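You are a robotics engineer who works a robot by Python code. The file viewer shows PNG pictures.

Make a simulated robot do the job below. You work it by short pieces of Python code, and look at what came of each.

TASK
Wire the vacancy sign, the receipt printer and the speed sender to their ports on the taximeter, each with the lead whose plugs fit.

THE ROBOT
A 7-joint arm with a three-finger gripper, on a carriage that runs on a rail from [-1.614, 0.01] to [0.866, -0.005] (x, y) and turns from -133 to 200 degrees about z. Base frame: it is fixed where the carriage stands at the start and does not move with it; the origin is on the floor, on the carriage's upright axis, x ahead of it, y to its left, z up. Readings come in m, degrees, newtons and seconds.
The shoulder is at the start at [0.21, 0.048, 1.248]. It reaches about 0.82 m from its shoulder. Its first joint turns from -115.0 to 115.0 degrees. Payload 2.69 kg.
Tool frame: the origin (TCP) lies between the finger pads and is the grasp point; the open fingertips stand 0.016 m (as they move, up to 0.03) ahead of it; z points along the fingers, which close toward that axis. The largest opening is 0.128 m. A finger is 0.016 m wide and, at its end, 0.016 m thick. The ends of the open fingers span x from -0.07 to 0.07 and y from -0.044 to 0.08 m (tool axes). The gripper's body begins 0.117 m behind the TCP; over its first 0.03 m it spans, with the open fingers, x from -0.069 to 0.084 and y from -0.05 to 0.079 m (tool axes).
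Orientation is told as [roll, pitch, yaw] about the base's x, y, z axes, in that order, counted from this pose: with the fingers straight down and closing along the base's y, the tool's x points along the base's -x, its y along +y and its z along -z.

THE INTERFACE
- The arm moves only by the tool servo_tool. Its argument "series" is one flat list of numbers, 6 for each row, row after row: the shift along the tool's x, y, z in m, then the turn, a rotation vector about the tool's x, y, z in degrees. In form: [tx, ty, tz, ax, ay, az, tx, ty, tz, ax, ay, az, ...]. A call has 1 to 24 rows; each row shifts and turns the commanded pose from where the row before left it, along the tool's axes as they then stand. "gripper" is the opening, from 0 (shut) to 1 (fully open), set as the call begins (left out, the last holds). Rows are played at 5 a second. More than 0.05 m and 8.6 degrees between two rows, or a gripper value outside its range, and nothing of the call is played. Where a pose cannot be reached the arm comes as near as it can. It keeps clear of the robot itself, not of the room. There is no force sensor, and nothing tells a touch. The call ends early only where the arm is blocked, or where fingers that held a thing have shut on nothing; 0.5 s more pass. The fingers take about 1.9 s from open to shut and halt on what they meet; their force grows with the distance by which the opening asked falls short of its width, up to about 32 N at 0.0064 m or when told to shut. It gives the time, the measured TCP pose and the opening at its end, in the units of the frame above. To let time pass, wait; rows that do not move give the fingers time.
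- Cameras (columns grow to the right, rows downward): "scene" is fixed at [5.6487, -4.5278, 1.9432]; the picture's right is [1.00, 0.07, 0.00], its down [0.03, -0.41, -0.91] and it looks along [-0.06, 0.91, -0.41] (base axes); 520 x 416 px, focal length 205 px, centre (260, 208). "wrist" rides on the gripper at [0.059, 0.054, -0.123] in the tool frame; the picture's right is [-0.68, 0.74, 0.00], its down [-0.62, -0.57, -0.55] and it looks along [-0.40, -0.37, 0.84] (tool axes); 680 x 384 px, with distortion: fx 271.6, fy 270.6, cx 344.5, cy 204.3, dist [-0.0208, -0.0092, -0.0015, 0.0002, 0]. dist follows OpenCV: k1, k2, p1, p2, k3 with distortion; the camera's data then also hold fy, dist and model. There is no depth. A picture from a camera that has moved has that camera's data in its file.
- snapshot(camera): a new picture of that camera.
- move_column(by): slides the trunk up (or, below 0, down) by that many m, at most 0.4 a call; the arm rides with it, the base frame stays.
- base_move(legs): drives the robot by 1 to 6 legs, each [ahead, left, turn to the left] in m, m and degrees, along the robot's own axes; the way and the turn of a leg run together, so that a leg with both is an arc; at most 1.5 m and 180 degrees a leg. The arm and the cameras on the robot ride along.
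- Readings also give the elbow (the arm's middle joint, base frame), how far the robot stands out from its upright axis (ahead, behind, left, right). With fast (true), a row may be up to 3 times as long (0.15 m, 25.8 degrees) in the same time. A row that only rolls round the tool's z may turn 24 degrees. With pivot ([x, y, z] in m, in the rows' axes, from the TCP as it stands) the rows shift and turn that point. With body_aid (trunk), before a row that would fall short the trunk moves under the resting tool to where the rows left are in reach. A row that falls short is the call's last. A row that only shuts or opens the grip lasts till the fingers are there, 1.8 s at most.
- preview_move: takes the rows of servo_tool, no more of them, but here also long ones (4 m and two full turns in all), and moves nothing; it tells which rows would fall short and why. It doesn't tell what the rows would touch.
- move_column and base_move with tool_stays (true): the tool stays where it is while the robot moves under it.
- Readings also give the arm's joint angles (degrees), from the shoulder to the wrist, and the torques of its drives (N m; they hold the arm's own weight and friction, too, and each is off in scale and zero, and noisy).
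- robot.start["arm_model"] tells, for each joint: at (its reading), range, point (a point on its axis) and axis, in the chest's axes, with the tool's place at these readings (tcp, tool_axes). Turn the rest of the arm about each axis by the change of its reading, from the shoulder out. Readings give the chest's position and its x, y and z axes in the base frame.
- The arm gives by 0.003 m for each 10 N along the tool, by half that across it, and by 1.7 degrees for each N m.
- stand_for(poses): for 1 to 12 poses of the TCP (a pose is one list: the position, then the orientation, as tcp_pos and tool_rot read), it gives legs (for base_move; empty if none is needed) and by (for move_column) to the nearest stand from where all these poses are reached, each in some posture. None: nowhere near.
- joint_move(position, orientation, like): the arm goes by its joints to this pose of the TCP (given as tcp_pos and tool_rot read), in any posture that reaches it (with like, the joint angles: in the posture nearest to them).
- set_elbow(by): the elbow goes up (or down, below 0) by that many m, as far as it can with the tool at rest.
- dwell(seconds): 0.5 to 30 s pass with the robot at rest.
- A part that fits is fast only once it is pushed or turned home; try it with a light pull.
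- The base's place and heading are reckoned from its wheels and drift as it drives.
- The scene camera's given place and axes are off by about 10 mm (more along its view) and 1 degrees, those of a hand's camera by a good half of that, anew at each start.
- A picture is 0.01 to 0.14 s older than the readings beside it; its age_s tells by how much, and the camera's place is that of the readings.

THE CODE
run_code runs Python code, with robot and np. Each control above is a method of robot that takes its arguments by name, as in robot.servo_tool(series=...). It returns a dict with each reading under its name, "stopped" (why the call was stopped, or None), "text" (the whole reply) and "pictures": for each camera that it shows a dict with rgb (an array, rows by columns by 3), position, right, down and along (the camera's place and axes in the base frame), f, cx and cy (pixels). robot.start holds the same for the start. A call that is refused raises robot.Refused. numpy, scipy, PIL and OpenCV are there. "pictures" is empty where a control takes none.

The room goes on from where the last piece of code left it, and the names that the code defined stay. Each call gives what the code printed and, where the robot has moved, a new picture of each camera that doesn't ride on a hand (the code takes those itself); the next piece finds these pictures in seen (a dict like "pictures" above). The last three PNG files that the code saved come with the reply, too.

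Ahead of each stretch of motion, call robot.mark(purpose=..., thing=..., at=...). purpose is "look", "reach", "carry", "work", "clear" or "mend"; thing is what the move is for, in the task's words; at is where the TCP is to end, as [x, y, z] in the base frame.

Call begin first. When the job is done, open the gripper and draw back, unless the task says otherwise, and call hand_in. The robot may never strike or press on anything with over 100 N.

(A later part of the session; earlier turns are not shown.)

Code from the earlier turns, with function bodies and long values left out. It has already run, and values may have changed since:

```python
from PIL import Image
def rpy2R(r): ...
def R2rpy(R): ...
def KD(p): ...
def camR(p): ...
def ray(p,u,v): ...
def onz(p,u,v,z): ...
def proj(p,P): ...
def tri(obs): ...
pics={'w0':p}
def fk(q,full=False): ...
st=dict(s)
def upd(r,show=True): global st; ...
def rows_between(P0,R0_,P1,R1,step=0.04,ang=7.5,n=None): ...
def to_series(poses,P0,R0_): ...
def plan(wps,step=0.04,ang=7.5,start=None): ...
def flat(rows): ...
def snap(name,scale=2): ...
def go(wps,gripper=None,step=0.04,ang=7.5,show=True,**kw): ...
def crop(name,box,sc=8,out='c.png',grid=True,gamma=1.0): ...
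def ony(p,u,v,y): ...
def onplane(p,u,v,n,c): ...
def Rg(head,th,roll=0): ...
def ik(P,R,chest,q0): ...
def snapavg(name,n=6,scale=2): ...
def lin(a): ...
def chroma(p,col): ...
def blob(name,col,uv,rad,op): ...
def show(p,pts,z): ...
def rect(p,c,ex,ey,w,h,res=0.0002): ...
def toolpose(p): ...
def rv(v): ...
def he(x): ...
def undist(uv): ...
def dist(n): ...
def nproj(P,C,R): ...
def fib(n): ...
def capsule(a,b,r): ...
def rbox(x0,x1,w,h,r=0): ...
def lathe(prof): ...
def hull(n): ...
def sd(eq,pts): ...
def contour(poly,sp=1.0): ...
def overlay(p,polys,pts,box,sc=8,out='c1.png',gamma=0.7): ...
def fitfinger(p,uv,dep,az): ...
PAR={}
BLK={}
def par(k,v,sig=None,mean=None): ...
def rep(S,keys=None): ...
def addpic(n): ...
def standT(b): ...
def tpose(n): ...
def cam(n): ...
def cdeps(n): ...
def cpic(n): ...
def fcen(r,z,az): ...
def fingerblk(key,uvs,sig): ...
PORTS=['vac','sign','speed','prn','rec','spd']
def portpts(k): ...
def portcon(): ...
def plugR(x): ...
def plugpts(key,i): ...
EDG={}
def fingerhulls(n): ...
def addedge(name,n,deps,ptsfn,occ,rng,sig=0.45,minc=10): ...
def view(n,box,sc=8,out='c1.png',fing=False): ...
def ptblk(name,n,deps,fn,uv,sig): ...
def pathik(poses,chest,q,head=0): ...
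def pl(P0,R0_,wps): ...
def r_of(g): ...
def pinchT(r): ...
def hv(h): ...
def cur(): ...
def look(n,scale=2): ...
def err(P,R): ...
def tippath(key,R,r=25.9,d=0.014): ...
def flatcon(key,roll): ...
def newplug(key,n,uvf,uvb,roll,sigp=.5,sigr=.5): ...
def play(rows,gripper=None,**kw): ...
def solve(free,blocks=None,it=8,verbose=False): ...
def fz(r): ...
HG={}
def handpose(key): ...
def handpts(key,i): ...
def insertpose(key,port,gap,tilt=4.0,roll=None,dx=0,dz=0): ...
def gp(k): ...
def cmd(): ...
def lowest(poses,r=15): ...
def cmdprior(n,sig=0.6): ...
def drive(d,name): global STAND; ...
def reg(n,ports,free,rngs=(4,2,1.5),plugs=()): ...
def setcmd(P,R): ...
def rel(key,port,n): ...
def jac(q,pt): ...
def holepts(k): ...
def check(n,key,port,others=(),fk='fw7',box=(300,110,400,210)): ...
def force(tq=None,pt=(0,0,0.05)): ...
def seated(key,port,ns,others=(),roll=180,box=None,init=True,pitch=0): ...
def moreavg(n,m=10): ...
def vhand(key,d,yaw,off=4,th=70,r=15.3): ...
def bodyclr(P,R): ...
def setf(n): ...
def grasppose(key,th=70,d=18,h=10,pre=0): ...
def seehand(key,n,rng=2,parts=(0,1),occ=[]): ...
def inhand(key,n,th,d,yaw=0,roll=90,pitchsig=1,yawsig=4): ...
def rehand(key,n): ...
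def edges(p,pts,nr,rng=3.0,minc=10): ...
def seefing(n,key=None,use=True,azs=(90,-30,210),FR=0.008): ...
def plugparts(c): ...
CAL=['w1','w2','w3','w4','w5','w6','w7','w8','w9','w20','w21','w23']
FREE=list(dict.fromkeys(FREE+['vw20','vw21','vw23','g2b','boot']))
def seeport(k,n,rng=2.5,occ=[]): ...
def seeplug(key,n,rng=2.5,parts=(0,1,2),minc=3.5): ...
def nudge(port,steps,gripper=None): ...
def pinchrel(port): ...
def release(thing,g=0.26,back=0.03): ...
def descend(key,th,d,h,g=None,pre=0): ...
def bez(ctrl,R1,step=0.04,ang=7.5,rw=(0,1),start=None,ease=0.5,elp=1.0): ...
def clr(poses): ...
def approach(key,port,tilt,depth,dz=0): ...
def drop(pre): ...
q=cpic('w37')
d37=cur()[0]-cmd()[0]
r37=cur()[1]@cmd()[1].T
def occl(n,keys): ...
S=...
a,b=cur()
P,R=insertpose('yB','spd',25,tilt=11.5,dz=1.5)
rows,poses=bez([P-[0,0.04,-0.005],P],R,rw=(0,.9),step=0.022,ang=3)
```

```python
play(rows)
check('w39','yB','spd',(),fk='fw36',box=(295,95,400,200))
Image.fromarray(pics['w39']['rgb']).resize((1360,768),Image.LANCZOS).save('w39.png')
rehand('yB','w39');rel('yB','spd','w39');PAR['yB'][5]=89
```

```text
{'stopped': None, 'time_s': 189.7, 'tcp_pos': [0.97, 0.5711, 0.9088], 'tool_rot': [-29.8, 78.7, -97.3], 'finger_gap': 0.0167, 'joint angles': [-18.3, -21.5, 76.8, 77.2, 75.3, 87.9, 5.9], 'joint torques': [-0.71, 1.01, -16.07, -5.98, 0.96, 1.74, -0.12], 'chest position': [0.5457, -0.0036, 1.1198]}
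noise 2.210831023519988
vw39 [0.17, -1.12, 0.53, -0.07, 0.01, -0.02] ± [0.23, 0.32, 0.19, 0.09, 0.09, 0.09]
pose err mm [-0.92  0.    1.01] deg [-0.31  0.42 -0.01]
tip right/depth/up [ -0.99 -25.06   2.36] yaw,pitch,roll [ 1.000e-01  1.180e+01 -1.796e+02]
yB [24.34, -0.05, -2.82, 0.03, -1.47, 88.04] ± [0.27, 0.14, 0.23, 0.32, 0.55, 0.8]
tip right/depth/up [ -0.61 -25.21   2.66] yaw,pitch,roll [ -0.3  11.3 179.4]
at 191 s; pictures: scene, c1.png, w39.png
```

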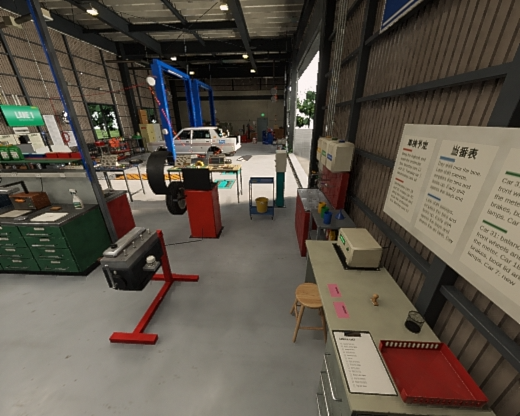

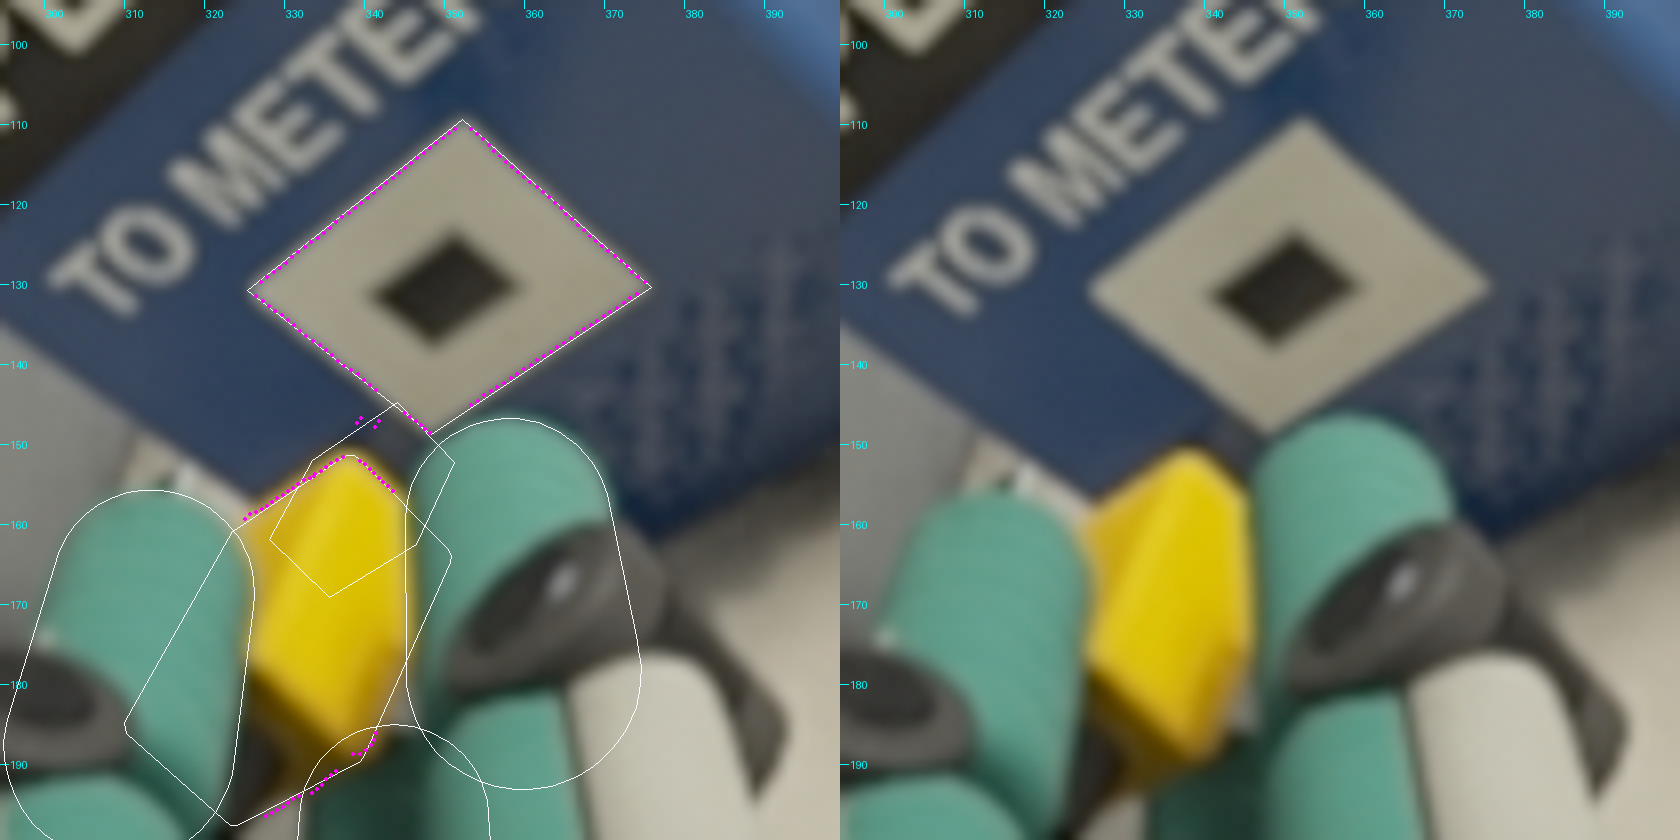

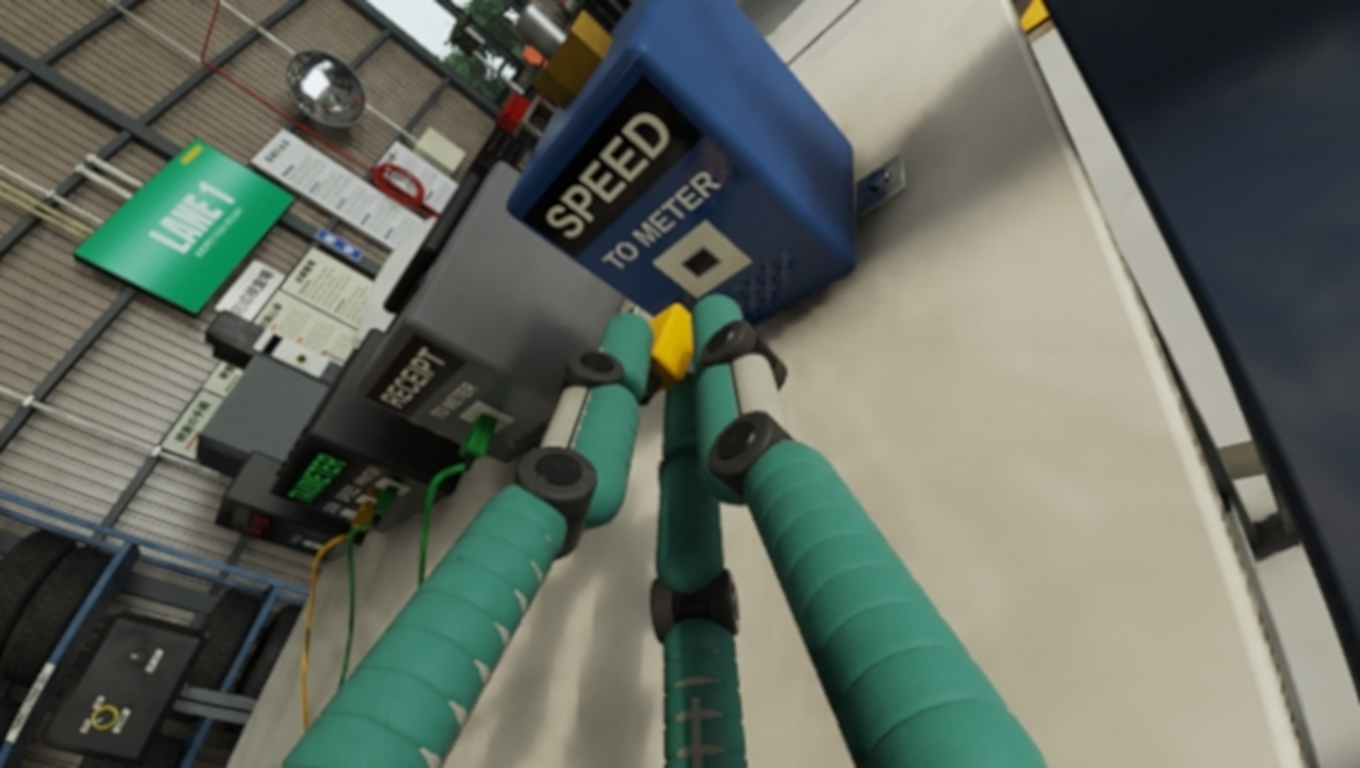

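```python
PAR['yB'][:]=[24.5,-0.08,-3.05,-0.2,-1.2,89]
TQ0=np.array(st['joint torques'])+[0,-0.3,-0.6,0.6,0,0,0]
robot.mark(purpose='work',thing='yellow plug into the speed sender port',at=[float(a) for a in insertpose('yB','spd',-12,tilt=10)[0]])
approach('yB','spd',10,9)
check('w40','yB','spd',(),fk='fw36');force();pinchrel('spd')
```

```text
tip right/depth/up [ -0.9  -25.08   2.55] yaw,pitch,roll [-1.000e-01  1.150e+01 -1.796e+02]
body clearance [6]
{'stopped': None, 'time_s': 192.3, 'tcp_pos': [0.9747, 0.5987, 0.9035], 'tool_rot': [-29.5, 80.7, -96.2], 'finger_gap': 0.0167, 'joint angles': [-22.0, -19.1, 82.2, 66.5, 75.0, 87.9, 10.1], 'joint torques': [-4.84, -0.64, -18.52, -7.64, 2.83, 1.8, -0.15], 'chest position': [0.5469, -0.0044, 1.1201]}
noise 3.8875929281057076
vw40 [-0.36, -0.43, -0.32, -0.01, -0.02, 0.02] ± [0.37, 0.45, 0.23, 0.1, 0.1, 0.1]
pose err mm [ 1.52 -5.61 -0.48] deg [0.06 0.49 0.66]
tip right/depth/up [ 1.35  3.21 -1.98] yaw,pitch,roll [   0.7    9.6 -179.9]
force by hand [ 1.6 13.4 -0.9] [4.2]
pinch right/depth/up [  5.34 -32.9    4.09] body 2.5
at 193 s; pictures: scene, c1.png
```

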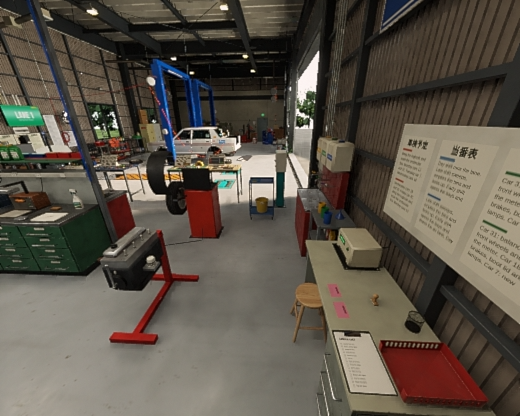

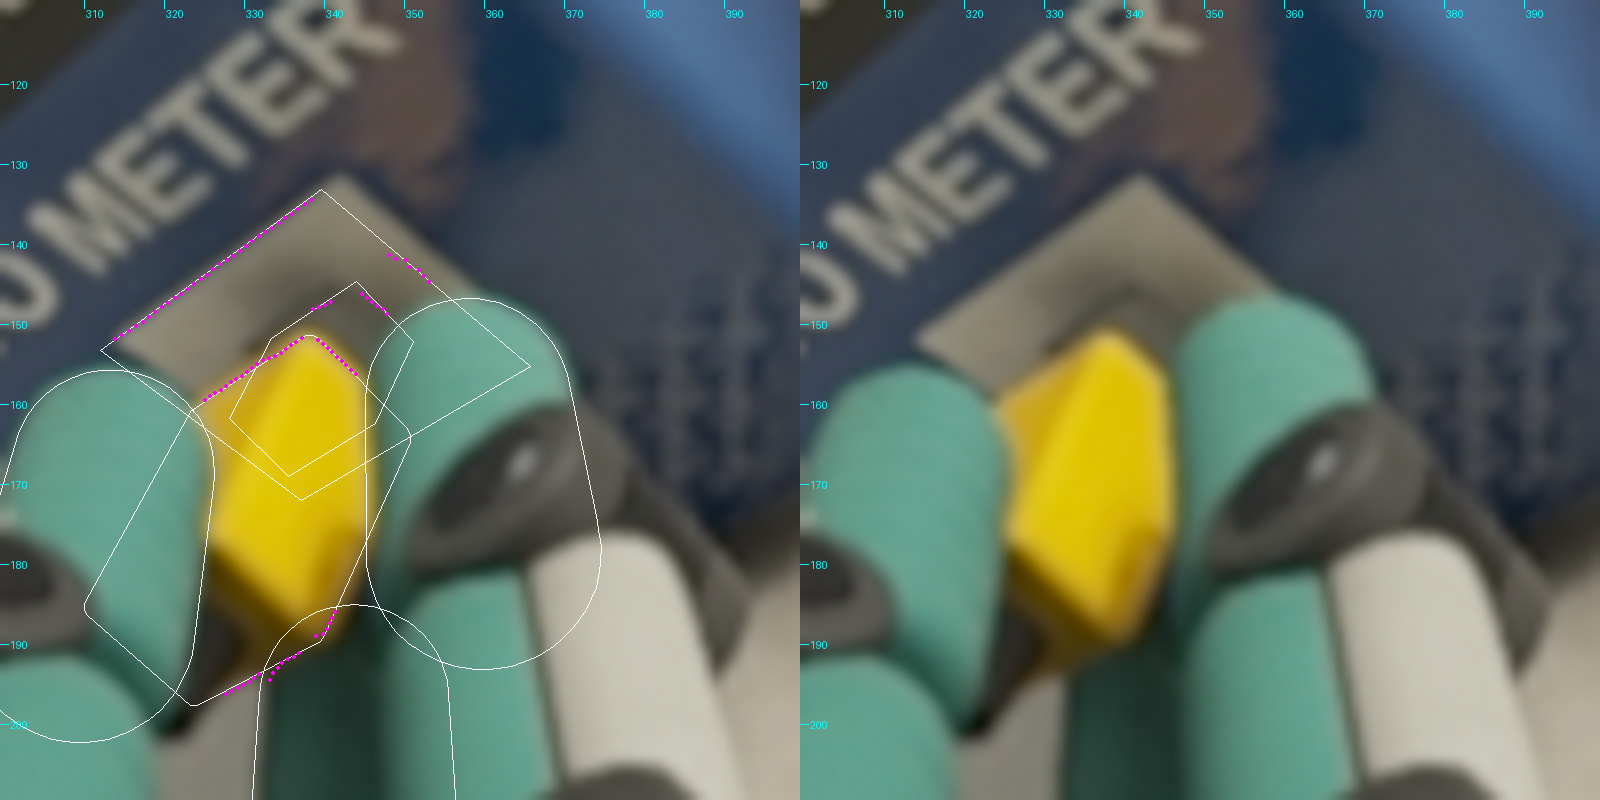

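```python
def check(n,key,port,others=(),fk='fw7',box=(300,110,400,210),new=True):
    if new: look(n,0)
    pics[n]['fk']=fk;t,Rc=he(PAR['he']);occ=[(hull(nproj(handpts(key,i),t,Rc)),2.5) for i in (0,1)]
    for rng in (5,3,1.5):
        for k in (port,)+tuple(others): seeport(k,n,rng,occ)
        S=solve(['v'+n])
    rep(S);err(*cmd());o=rel(key,port,n);seehand(key,n,1.5)
    a=view(n,box,8,None,True);b=crop(n,box,8,None,gamma=.7);im=Image.new('RGB',(a.width*2,a.height));im.paste(a,(0,0));im.paste(b,(a.width,0));im.save('c1.png')
    drop(f'{key}|{n}|');return o
check('w40','yB','spd',(),fk='fw36',new=False);pinchrel('spd');print(clr([cur()]))
```

```text
vw40 [-1.99, -1.33, 0.12, -0.01, -0.0, 0.05] ± [0.33, 0.41, 0.21, 0.1, 0.1, 0.1]
pose err mm [-0.11 -6.51 -0.04] deg [0.06 0.51 0.69]
tip right/depth/up [-0.31  2.29 -1.53] yaw,pitch,roll [   0.7    9.6 -179.9]
pinch right/depth/up [  3.71 -33.82   4.52] body 2.9
[4]
at 193 s; pictures: c1.png
```

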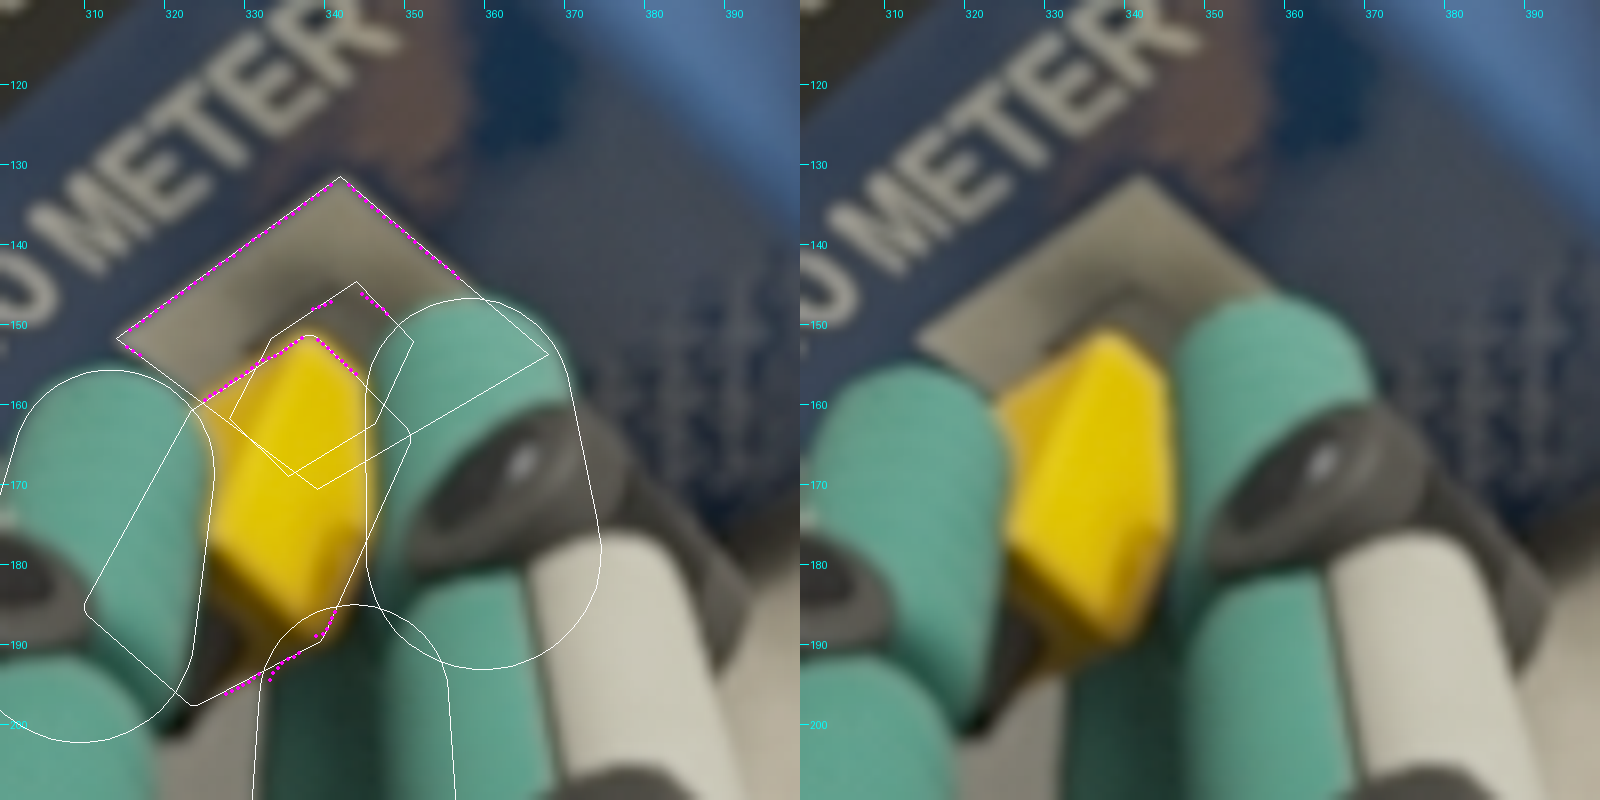

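```python
nudge('spd',[(-0.2,3.5,-0.5,.6),(-0.2,2,-2.2,1.0),(-0.3,3,-2.4,1.0),(-0.5,4.5,-1.2),(-0.5,4.5,-0.7)])
check('w41','yB','spd',(),fk='fw36');force();pinchrel('spd')
```

```text
{'stopped': None, 'time_s': 196.7, 'tcp_pos': [0.9786, 0.6052, 0.9012], 'tool_rot': [-29.1, 78.7, -95.8], 'finger_gap': 0.0167, 'joint angles': [-23.7, -17.2, 82.8, 62.8, 73.9, 85.4, 15.4], 'joint torques': [-14.42, -7.78, -17.66, -7.81, 3.41, 0.45, -0.11], 'chest position': [0.5473, -0.0079, 1.1199]}
noise 6.581233979952977
vw41 [-1.21, -1.11, -0.12, -0.0, -0.01, 0.04] ± [0.38, 0.43, 0.23, 0.1, 0.1, 0.1]
pose err mm [  6.7  -17.77   4.09] deg [0.67 0.57 0.54]
tip right/depth/up [ 4.98  8.43 -5.42] yaw,pitch,roll [   0.6   11.6 -179.8]
force by hand [-2.4 34.  -8.2] [2.1]
pinch right/depth/up [  8.92 -27.45   1.89] body 5.3
at 198 s; pictures: scene, c1.png
```

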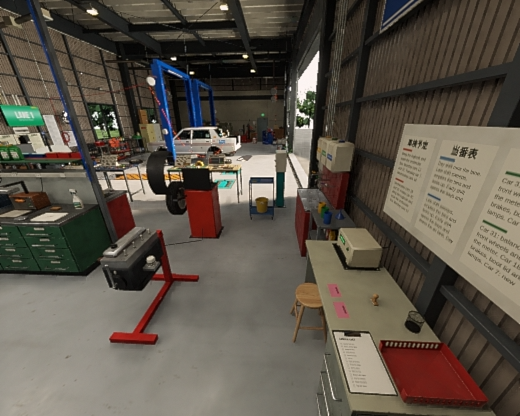

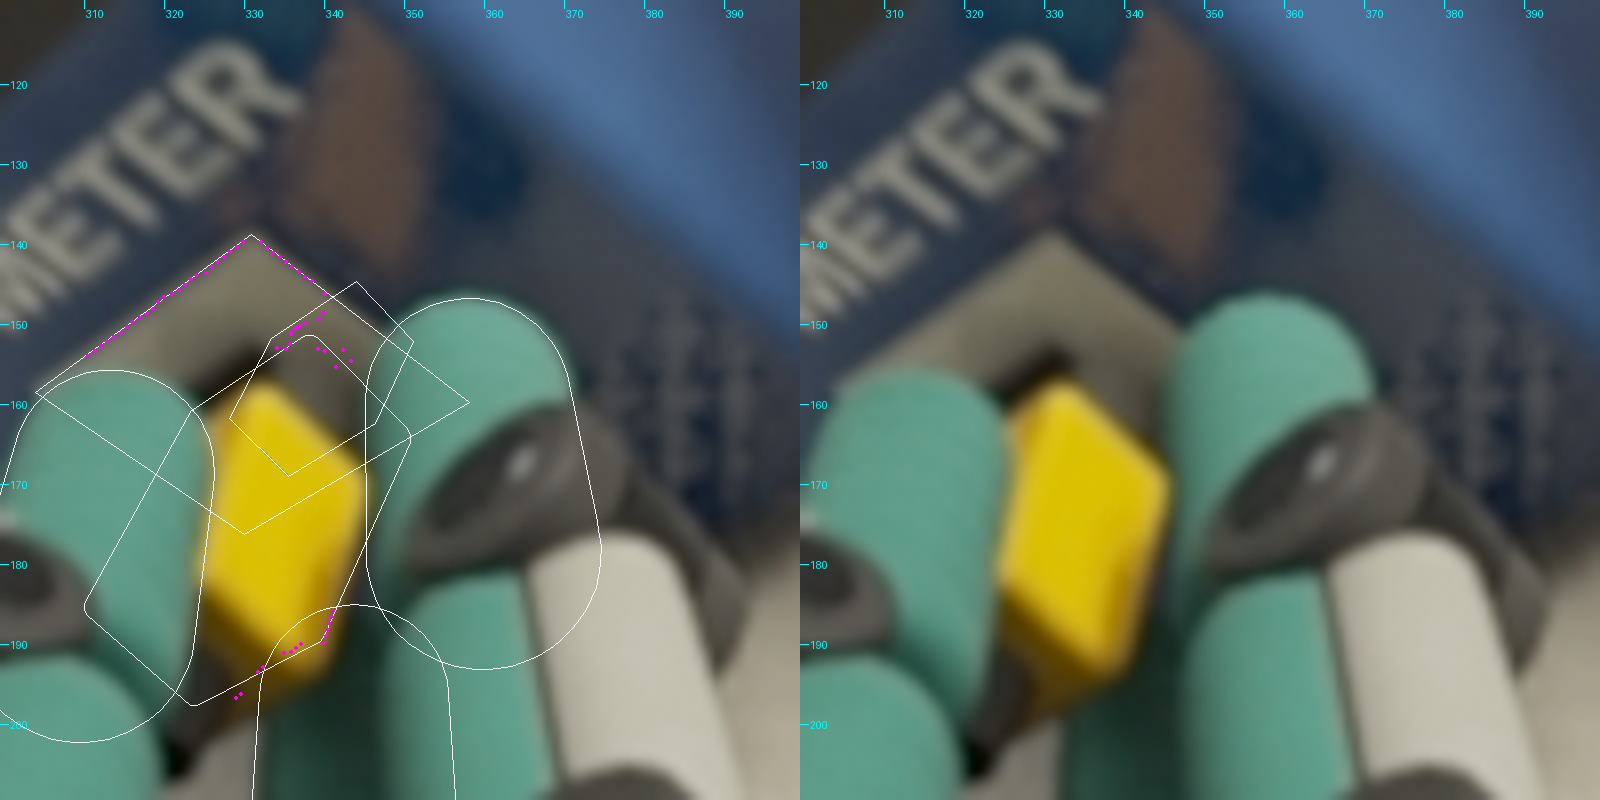

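```python
robot.mark(purpose='mend',thing='yellow plug caught at the speed sender port: line it up anew',at=[float(a) for a in cur()[0]-[0,.01,0]])
nudge('spd',[(2.5,-9,2.5),(2.5,-9,2.5),(0,-5,0.5),(0,-6,0)])
look('w42',0);moreavg('w42',8);pics['w42']['fk']='fw36'
drop('yB|');del BLK['c2yB'];par('yB',[21,0,-8,0,10,89],[3,3,4,3,8,1.5])
for rng in (5,4,3,2,1.5): seehand('yB','w42',rng);S=solve(['yB'])
rep(S)
check('w42','yB','spd',(),fk='fw36',new=False);force()
```

```text
{'stopped': None, 'time_s': 199.3, 'tcp_pos': [0.9754, 0.5933, 0.9045], 'tool_rot': [-26.8, 78.1, -94.2], 'finger_gap': 0.0167, 'joint angles': [-21.6, -19.1, 79.5, 69.8, 74.8, 85.7, 11.2], 'joint torques': [-0.25, 0.31, -17.28, -5.53, 1.02, 1.87, -0.19], 'chest position': [0.548, -0.0026, 1.1198]}
noise 1.8332527624753687
yB [17.97, -0.28, -7.29, -0.73, 11.54, 86.89] ± [0.44, 0.19, 0.37, 0.36, 0.45, 0.96]
vw42 [-1.41, -1.38, -0.92, -0.03, -0.02, 0.05] ± [0.27, 0.35, 0.2, 0.1, 0.09, 0.09]
pose err mm [-1.27 -0.64  0.2 ] deg [0.12 0.17 0.14]
tip right/depth/up [ -4.4  -10.27  -3.28] yaw,pitch,roll [  13.2   12.2 -179.6]
force by hand [-0.2 -0.3  0.7] [4.]
at 203 s; pictures: scene, c1.png
```

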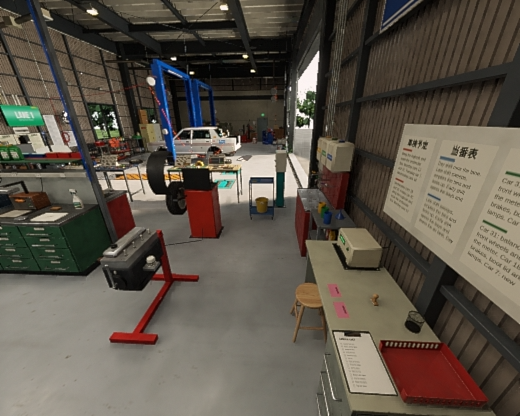

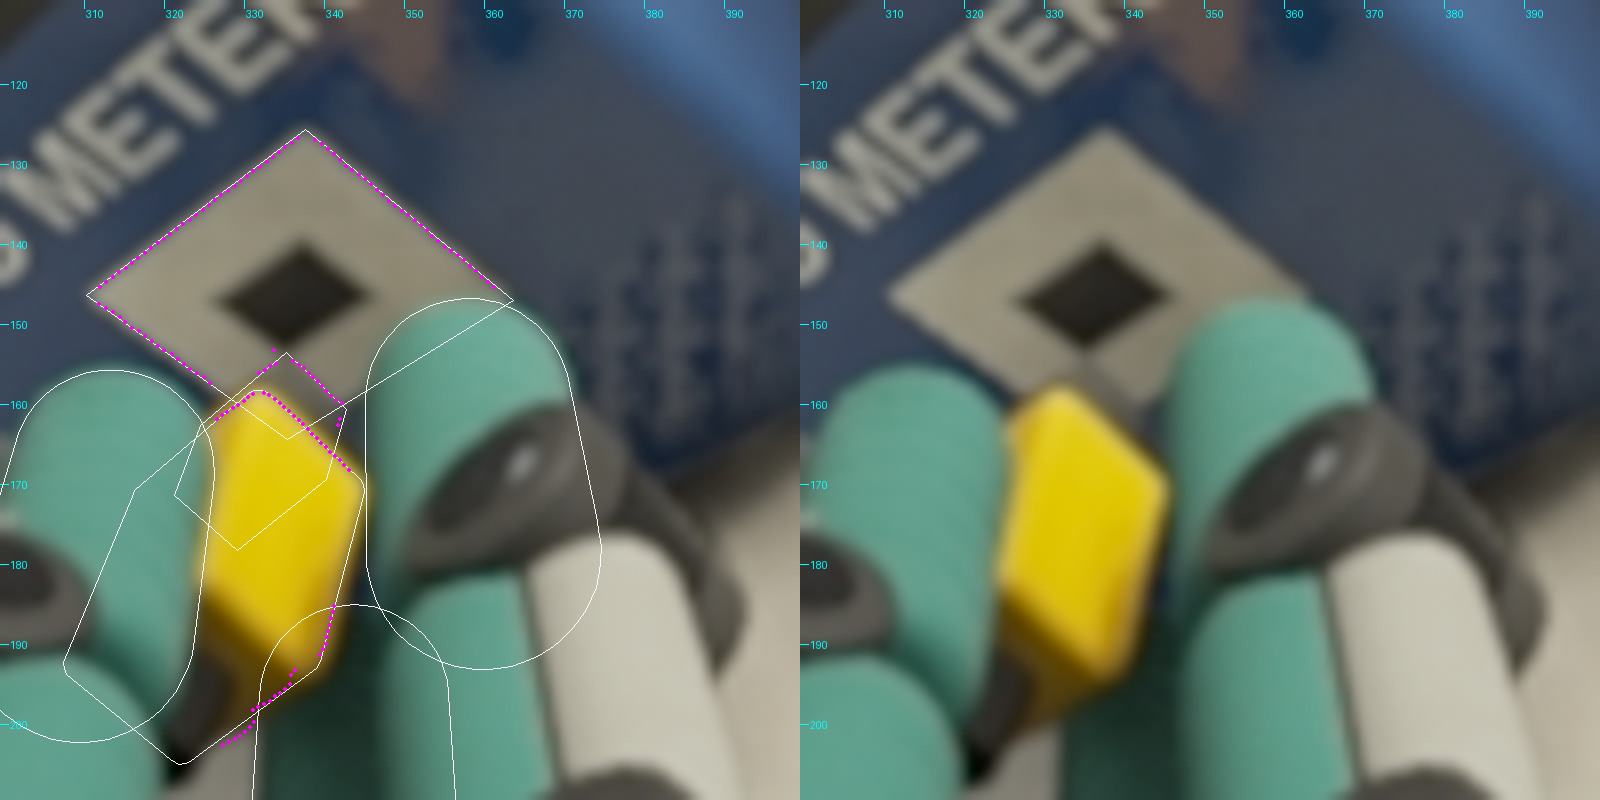

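```python
par('pb',[-.18,-.18,-.1,-.05],0.5,[0,0,0,0]);DEV=dict(vac=0,sign=1,speed=1,prn=1,rec=2,spd=3)
def seeport(k,n,rng=2.5,occ=[]):
    nm=f'p{k}|{n}';addedge(nm,n,['p'+k,'plate'],lambda:portpts(k),[(h,2.0) for h in fingerhulls(n)]+occ,rng,sig=.35,minc=8)
    d,fn=BLK[nm];BLK[nm]=(d+['pb'],lambda:fn()-PAR['pb'][DEV[k]]/.35)
def rebind(nm):
    n,fn,e=EDG[nm];k=nm[1:].split('|')[0]
    BLK[nm]=(cdeps(n)+['p'+k,'plate','pb'],lambda:(sd(hull(nproj(portpts(k),*cam(n)))[1],e)-PAR['pb'][DEV[k]])/.35 if len(e) else np.zeros(0))
for nm in [k for k in BLK if k[0]=='p' and '|' in k]: rebind(nm)
for n in ('w39','w40','w41','w42'):
    for k in ('rec',): seeport(k,n,2,occl(n,['gS']))
NEW=['w37','w38','w39','w40','w41','w42','w27','w30','w34']
names=[k for k in BLK if '|' not in k or (k.split('|')[1] in CAL+NEW and k.split('|')[0] not in ('gS','gT','yS','yA','yB','gC'))]
FREE2=FREE+['b2']+['v'+n for n in NEW]
S=solve(FREE2,names,it=6,verbose=True);print();rep(S,['he','fw7','b1','b2','plate','pb']+['p'+k for k in PORTS]+['v'+n for n in NEW[:6]])
rel('yB','spd','w41');rel('yB','spd','w42')
def portcon2():
    a=np.array([PAR['p'+k] for k in PORTS]);m=a[2];dy=a[:,1]-m[1]-np.tan(np.radians(m[3]))*(a[:,0]-m[0])
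    return np.r_[(a[:,2]-m[2])/.1,dy/.15,(a[:,3]-m[3])/0.02,(a[1,0]+a[3,0]-2*m[0])/.1]
BLK['portcon']=(['p'+k for k in PORTS],portcon2)
S=solve(FREE2,names,it=6,verbose=True);print();rep(S,['he','fw7','b1','b2','plate','pb']+['p'+k for k in PORTS]+['v'+n for n in NEW[:6]])
rel('yB','spd','w41');rel('yB','spd','w42')
HG['yO']=HG['yB'];par('yO',[24.5,-0.08,-3.05,-0.2,-1.2,89]);rel('yO','spd','w40')
view('w42',(200,110,380,240),7,'c1.png')
```

```text
781.0 1.947 | 725.3 0.141 | 724.7 0.026 | 724.7 0.013 | 
he [-1.65, 2.26, -8.18, -0.13, 0.41, -0.42] ± [0.19, 0.18, 0.38, 0.03, 0.03, 0.03]
fw7 [15.2, 25.24] ± [0.08, 0.43]
b1 [-0.41, 0.03, 0.07, 0.0] ± [0.61, 0.34, 0.17, 0.05]
b2 [-0.61, -0.61, 0.04, 0.03] ± [1.15, 0.63, 0.19, 0.07]
plate [31.96, 26.07] ± [0.06, 0.06]
pb [-0.18, -0.23, -0.03, -0.06] ± [0.02, 0.02, 0.02, 0.03]
pvac [130.88, 658.78, 894.89, -0.27] ± [0.48, 0.45, 0.29, 0.09]
psign [375.89, 657.01, 895.11, -0.27] ± [0.33, 0.41, 0.27, 0.09]
pspeed [450.7, 656.58, 895.1, -0.29] ± [0.33, 0.42, 0.27, 0.07]
pprn [525.51, 656.15, 895.08, -0.27] ± [0.36, 0.45, 0.27, 0.09]
prec [740.4, 654.57, 895.32, -0.25] ± [0.5, 0.55, 0.31, 0.09]
pspd [949.92, 653.04, 895.2, -0.25] ± [0.73, 0.69, 0.38, 0.09]
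vw37 [-0.09, 0.04, -0.12, 0.01, -0.01, 0.02] ± [0.41, 0.49, 0.39, 0.09, 0.1, 0.09]
vw38 [0.52, 0.5, 0.43, -0.0, -0.04, -0.06] ± [0.32, 0.43, 0.37, 0.09, 0.04, 0.06]
vw39 [0.92, -0.03, 0.49, -0.06, -0.07, -0.02] ± [0.31, 0.39, 0.29, 0.09, 0.05, 0.07]
vw40 [-1.07, -0.19, 0.06, 0.0, -0.03, -0.03] ± [0.34, 0.42, 0.29, 0.1, 0.05, 0.07]
vw41 [-0.16, 0.1, -0.13, -0.0, -0.05, -0.02] ± [0.37, 0.42, 0.29, 0.1, 0.05, 0.07]
vw42 [-0.22, -0.42, -0.86, -0.01, 0.01, 0.07] ± [0.33, 0.41, 0.29, 0.1, 0.05, 0.07]
tip right/depth/up [-0.01 -0.41 -3.23] yaw,pitch,roll [  13.4   11.6 -179.3]
tip right/depth/up [ -2.64 -12.5   -2.18] yaw,pitch,roll [  13.1   12.2 -179.5]
736.4 0.169 | 728.7 0.038 | 728.7 0.016 | 
he [-1.67, 2.27, -8.19, -0.13, 0.4, -0.41] ± [0.19, 0.18, 0.37, 0.03, 0.03, 0.03]
fw7 [15.2, 25.23] ± [0.08, 0.43]
b1 [-0.42, 0.01, 0.06, 0.0] ± [0.6, 0.34, 0.17, 0.05]
b2 [-0.47, -0.66, -0.0, 0.03] ± [1.11, 0.61, 0.18, 0.07]
plate [31.96, 26.04] ± [0.06, 0.05]
pb [-0.17, -0.22, -0.02, -0.05] ± [0.02, 0.02, 0.02, 0.03]
pvac [130.99, 658.68, 895.06, -0.38] ± [0.47, 0.44, 0.27, 0.05]
psign [375.89, 657.0, 895.13, -0.38] ± [0.33, 0.41, 0.26, 0.05]
pspeed [450.72, 656.51, 895.13, -0.38] ± [0.33, 0.42, 0.26, 0.05]
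pprn [525.55, 656.02, 895.11, -0.38] ± [0.36, 0.44, 0.27, 0.05]
prec [740.42, 654.58, 895.17, -0.38] ± [0.49, 0.54, 0.27, 0.05]
pspd [950.0, 653.02, 895.08, -0.38] ± [0.72, 0.67, 0.28, 0.05]
vw37 [-0.05, 0.02, -0.19, -0.0, -0.01, 0.01] ± [0.41, 0.49, 0.38, 0.09, 0.1, 0.09]
vw38 [0.55, 0.47, 0.38, -0.01, -0.04, -0.06] ± [0.31, 0.43, 0.37, 0.09, 0.04, 0.06]
vw39 [0.92, -0.01, 0.41, -0.06, -0.08, -0.02] ± [0.31, 0.39, 0.28, 0.09, 0.05, 0.07]
vw40 [-1.07, -0.19, -0.02, -0.0, -0.04, -0.03] ± [0.34, 0.42, 0.28, 0.1, 0.05, 0.07]
vw41 [-0.16, 0.08, -0.2, -0.01, -0.06, -0.02] ± [0.36, 0.42, 0.29, 0.1, 0.05, 0.07]
vw42 [-0.24, -0.39, -0.95, -0.02, -0.0, 0.08] ± [0.33, 0.41, 0.28, 0.1, 0.05, 0.07]
tip right/depth/up [-0.03 -0.4  -3.24] yaw,pitch,roll [  13.6   11.6 -179.3]
tip right/depth/up [ -2.66 -12.46  -2.2 ] yaw,pitch,roll [  13.2   12.2 -179.5]
tip right/depth/up [ 1.26  0.3  -0.6 ] yaw,pitch,roll [   0.7    9.6 -179.9]
at 203 s; pictures: c1.png
```

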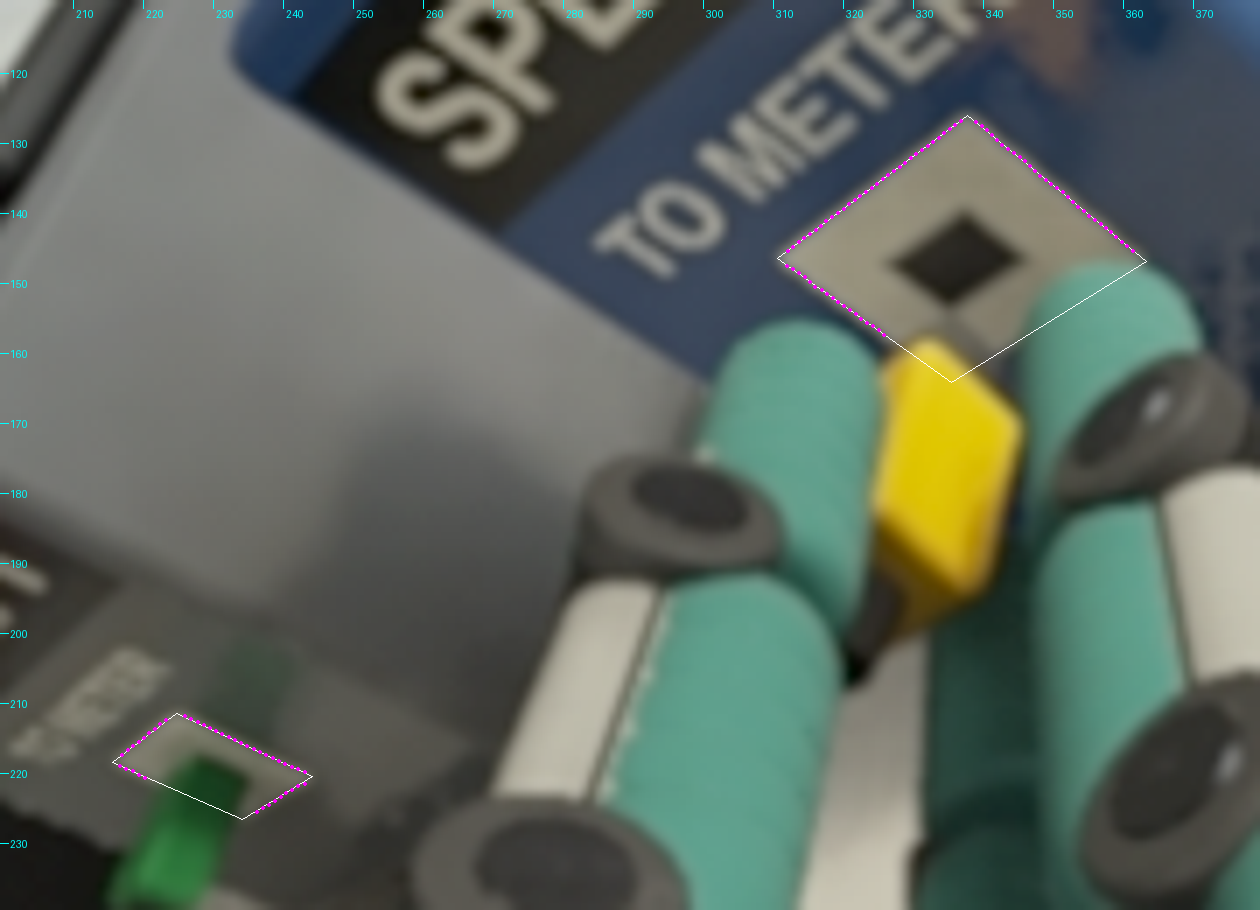

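```python
PAR['yB'][5]=88.5
Pa,Ra=cur();Pc,Rc=cmd();P,R=insertpose('yB','spd',5,tilt=10.7);print(clr([(P,R)]))
rows,poses=bez([P+(Pc-Pa)*0.8],Rc@Ra.T@R,ang=4.5,step=0.01);play(rows)
check('w43','yB','spd',('rec',),fk='fw36');force()
x0=PAR['yB'].copy();moreavg('w43',6);rehand('yB','w43');rel('yB','spd','w43')
```

```text
[7]
{'stopped': None, 'time_s': 205.9, 'tcp_pos': [0.9673, 0.5961, 0.9036], 'tool_rot': [-19.1, 79.9, -99.2], 'finger_gap': 0.0167, 'joint angles': [-21.3, -24.6, 73.5, 92.7, 98.1, 86.2, -10.1], 'joint torques': [-0.91, 1.57, -16.81, -4.95, 0.59, 1.73, -0.07], 'chest position': [0.5482, -0.0024, 1.1198]}
noise 2.2083276449215843
vw43 [-0.58, 0.05, -0.23, -0.01, -0.04, -0.05] ± [0.13, 0.36, 0.18, 0.1, 0.04, 0.07]
pose err mm [-0.78  1.61 -1.22] deg [0.06 0.37 0.13]
tip right/depth/up [-0.69 -3.67 -1.37] yaw,pitch,roll [  -0.    10.8 -179.8]
force by hand [-0.4 -2.2  0.5] [8.9]
yB [17.95, -0.37, -7.19, -1.05, 11.24, 86.68] ± [0.28, 0.15, 0.24, 0.33, 0.42, 0.87]
tip right/depth/up [-0.54 -3.74 -1.52] yaw,pitch,roll [ -0.3  11.1 178.4]
at 209 s; pictures: scene, c1.png
```

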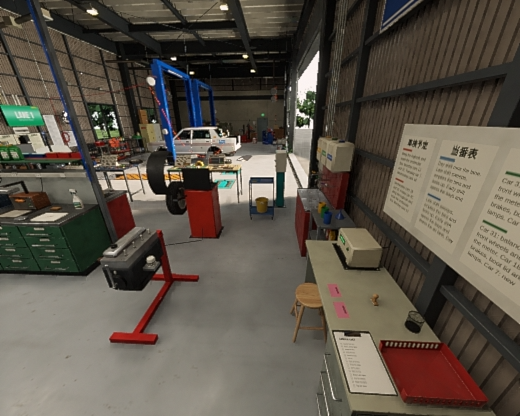

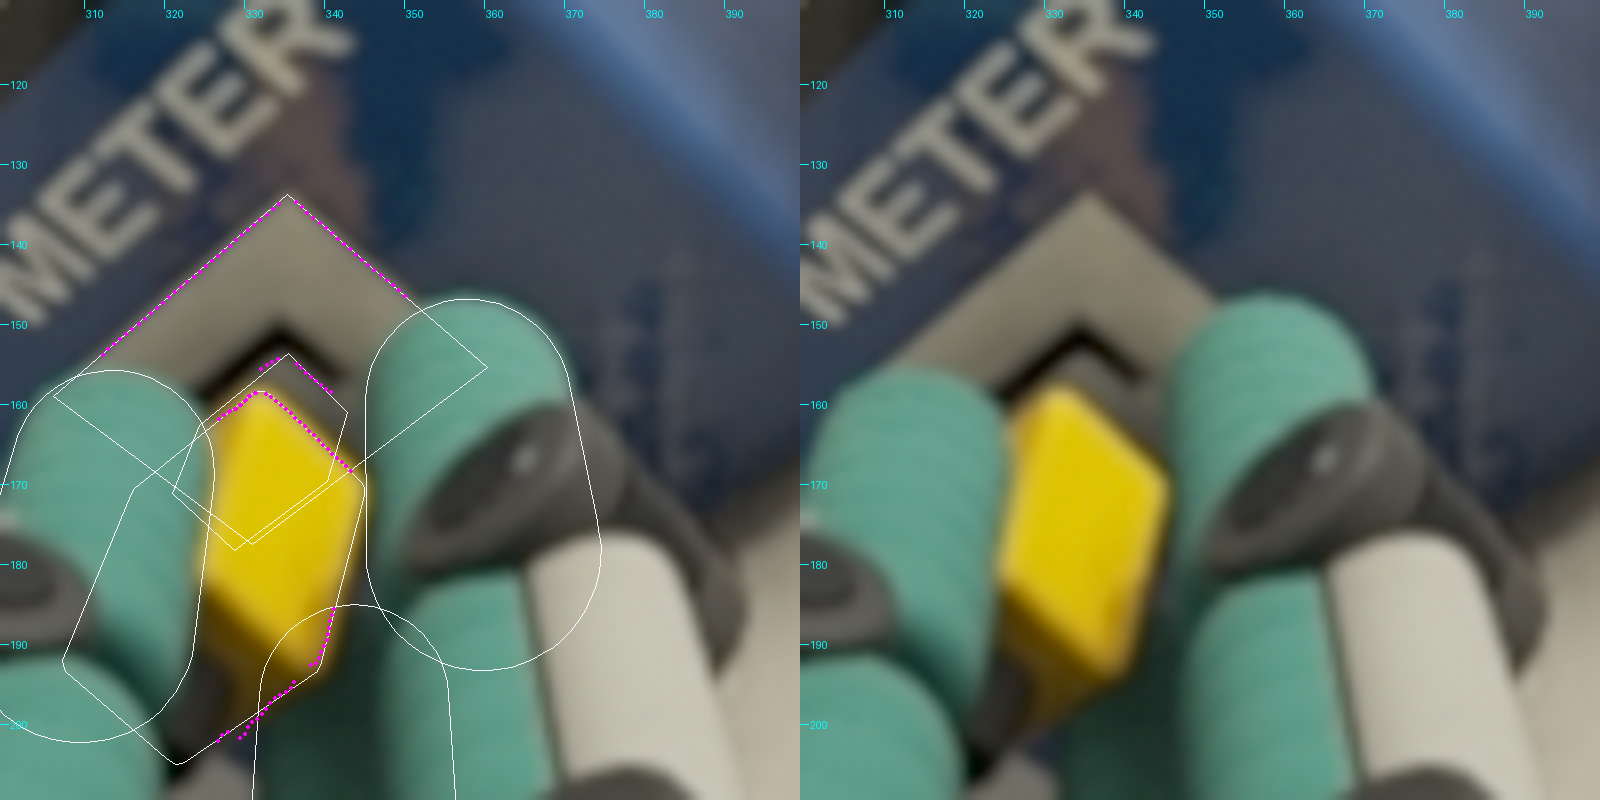

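```python
TQ0=np.array(st['joint torques'])+[0,-0.7,0,0,0,0,0]
robot.mark(purpose='work',thing='yellow plug into the speed sender port',at=[float(a) for a in insertpose('yB','spd',-12,tilt=10)[0]])
nudge('spd',[(0.2,1.5,1.5),(0,2.5,0),(-0.1,3,-0.1),(-0.2,3,-0.3),(-0.2,3,-0.4)])
check('w44','yB','spd',('rec',),fk='fw36');force();pinchrel('spd')
```

```text
{'stopped': None, 'time_s': 210.5, 'tcp_pos': [0.9659, 0.6052, 0.9035], 'tool_rot': [-18.3, 79.6, -98.2], 'finger_gap': 0.0167, 'joint angles': [-22.5, -23.8, 73.9, 90.4, 98.1, 84.6, -7.7], 'joint torques': [-2.92, 0.88, -17.93, -7.2, 1.58, 2.37, -0.06], 'chest position': [0.5477, -0.0041, 1.12]}
noise 4.439530741928401
vw44 [-0.27, 0.05, 0.44, 0.02, -0.01, 0.0] ± [0.15, 0.36, 0.18, 0.1, 0.04, 0.07]
pose err mm [-0.54 -2.6  -1.48] deg [-0.14  0.29  0.47]
tip right/depth/up [-0.88  4.93 -1.28] yaw,pitch,roll [  0.   11.3 178.3]
force by hand [2.  7.9 0.1] [5.9]
pinch right/depth/up [  2.68 -25.56   4.75] body 5.8
at 212 s; pictures: scene, c1.png
```

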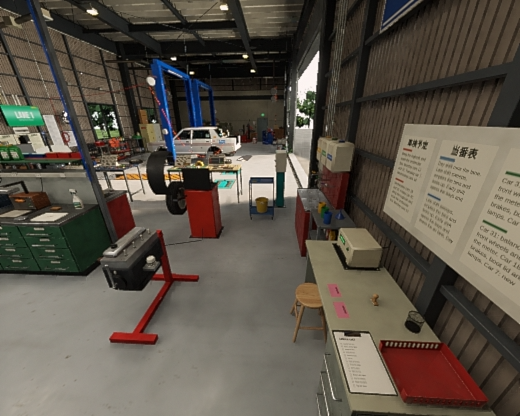

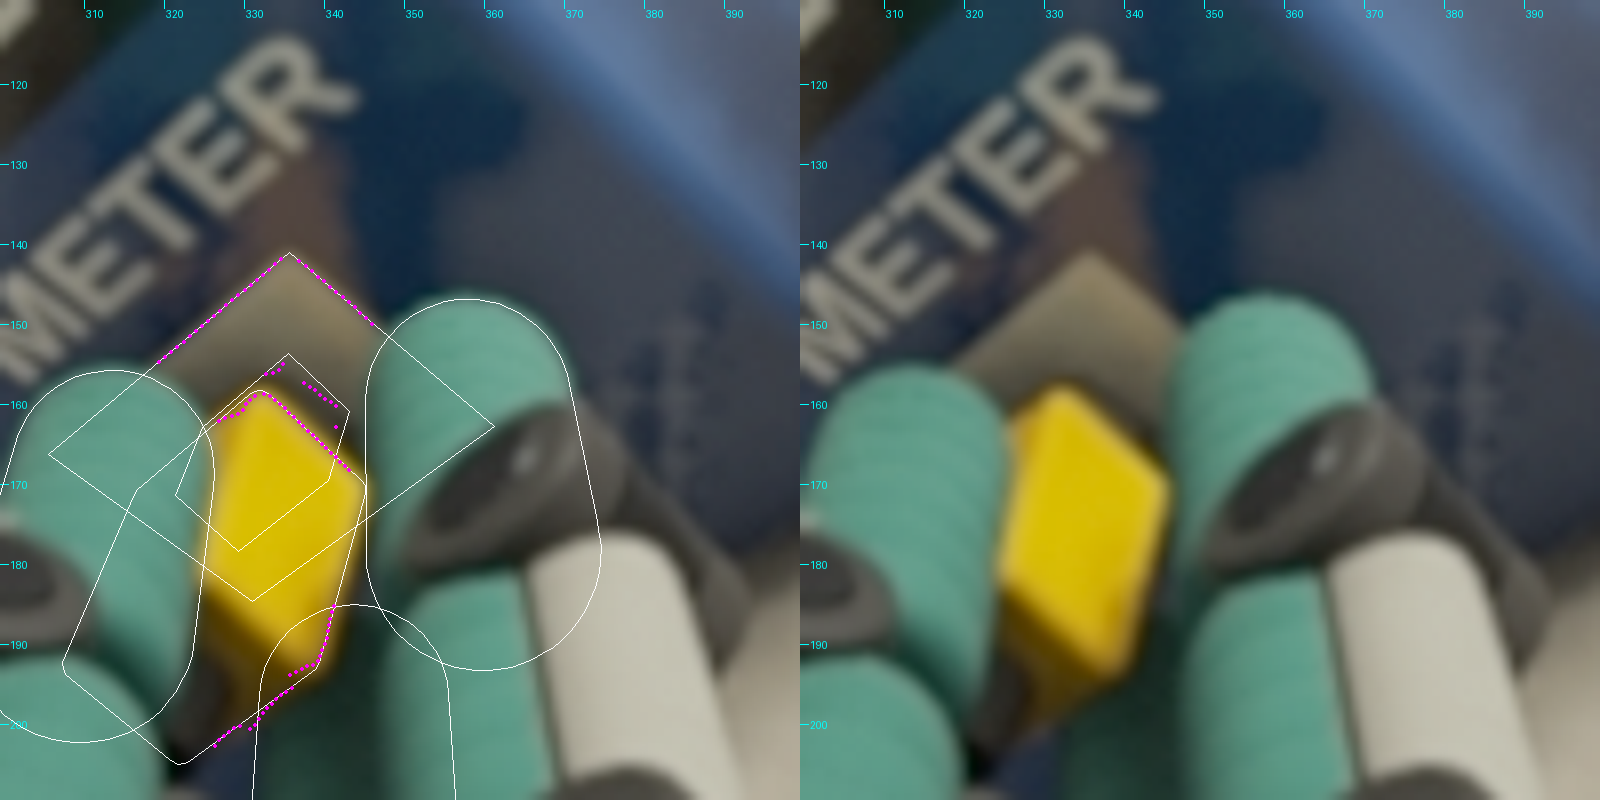

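```python
nudge('spd',[(0,2,-2.0,.7),(0,3,-2.0,.7),(0,4,-1.2),(-0.3,4.5,-0.8)])
check('w45','yB','spd',('rec',),fk='fw36');force();pinchrel('spd')
```

```text
{'stopped': None, 'time_s': 214.8, 'tcp_pos': [0.9689, 0.6105, 0.9039], 'tool_rot': [-18.7, 79.2, -98.2], 'finger_gap': 0.0167, 'joint angles': [-23.5, -22.7, 74.5, 87.6, 97.7, 82.6, -4.7], 'joint torques': [-7.32, -2.66, -17.0, -7.65, 2.55, 0.99, -0.12], 'chest position': [0.5456, -0.0066, 1.1199]}
noise 1.6283625936036918
vw45 [0.07, 0.09, -0.52, -0.01, -0.05, -0.04] ± [0.17, 0.35, 0.19, 0.1, 0.04, 0.07]
pose err mm [  2.43 -10.59   3.23] deg [0.69 0.39 0.76]
tip right/depth/up [ 1.54 10.37 -2.52] yaw,pitch,roll [  0.3  11.9 178.4]
force by hand [ 2.9 24.1 -7.9] [1.8]
pinch right/depth/up [  5.27 -20.03   3.8 ] body 6.3
at 216 s; pictures: scene, c1.png
```

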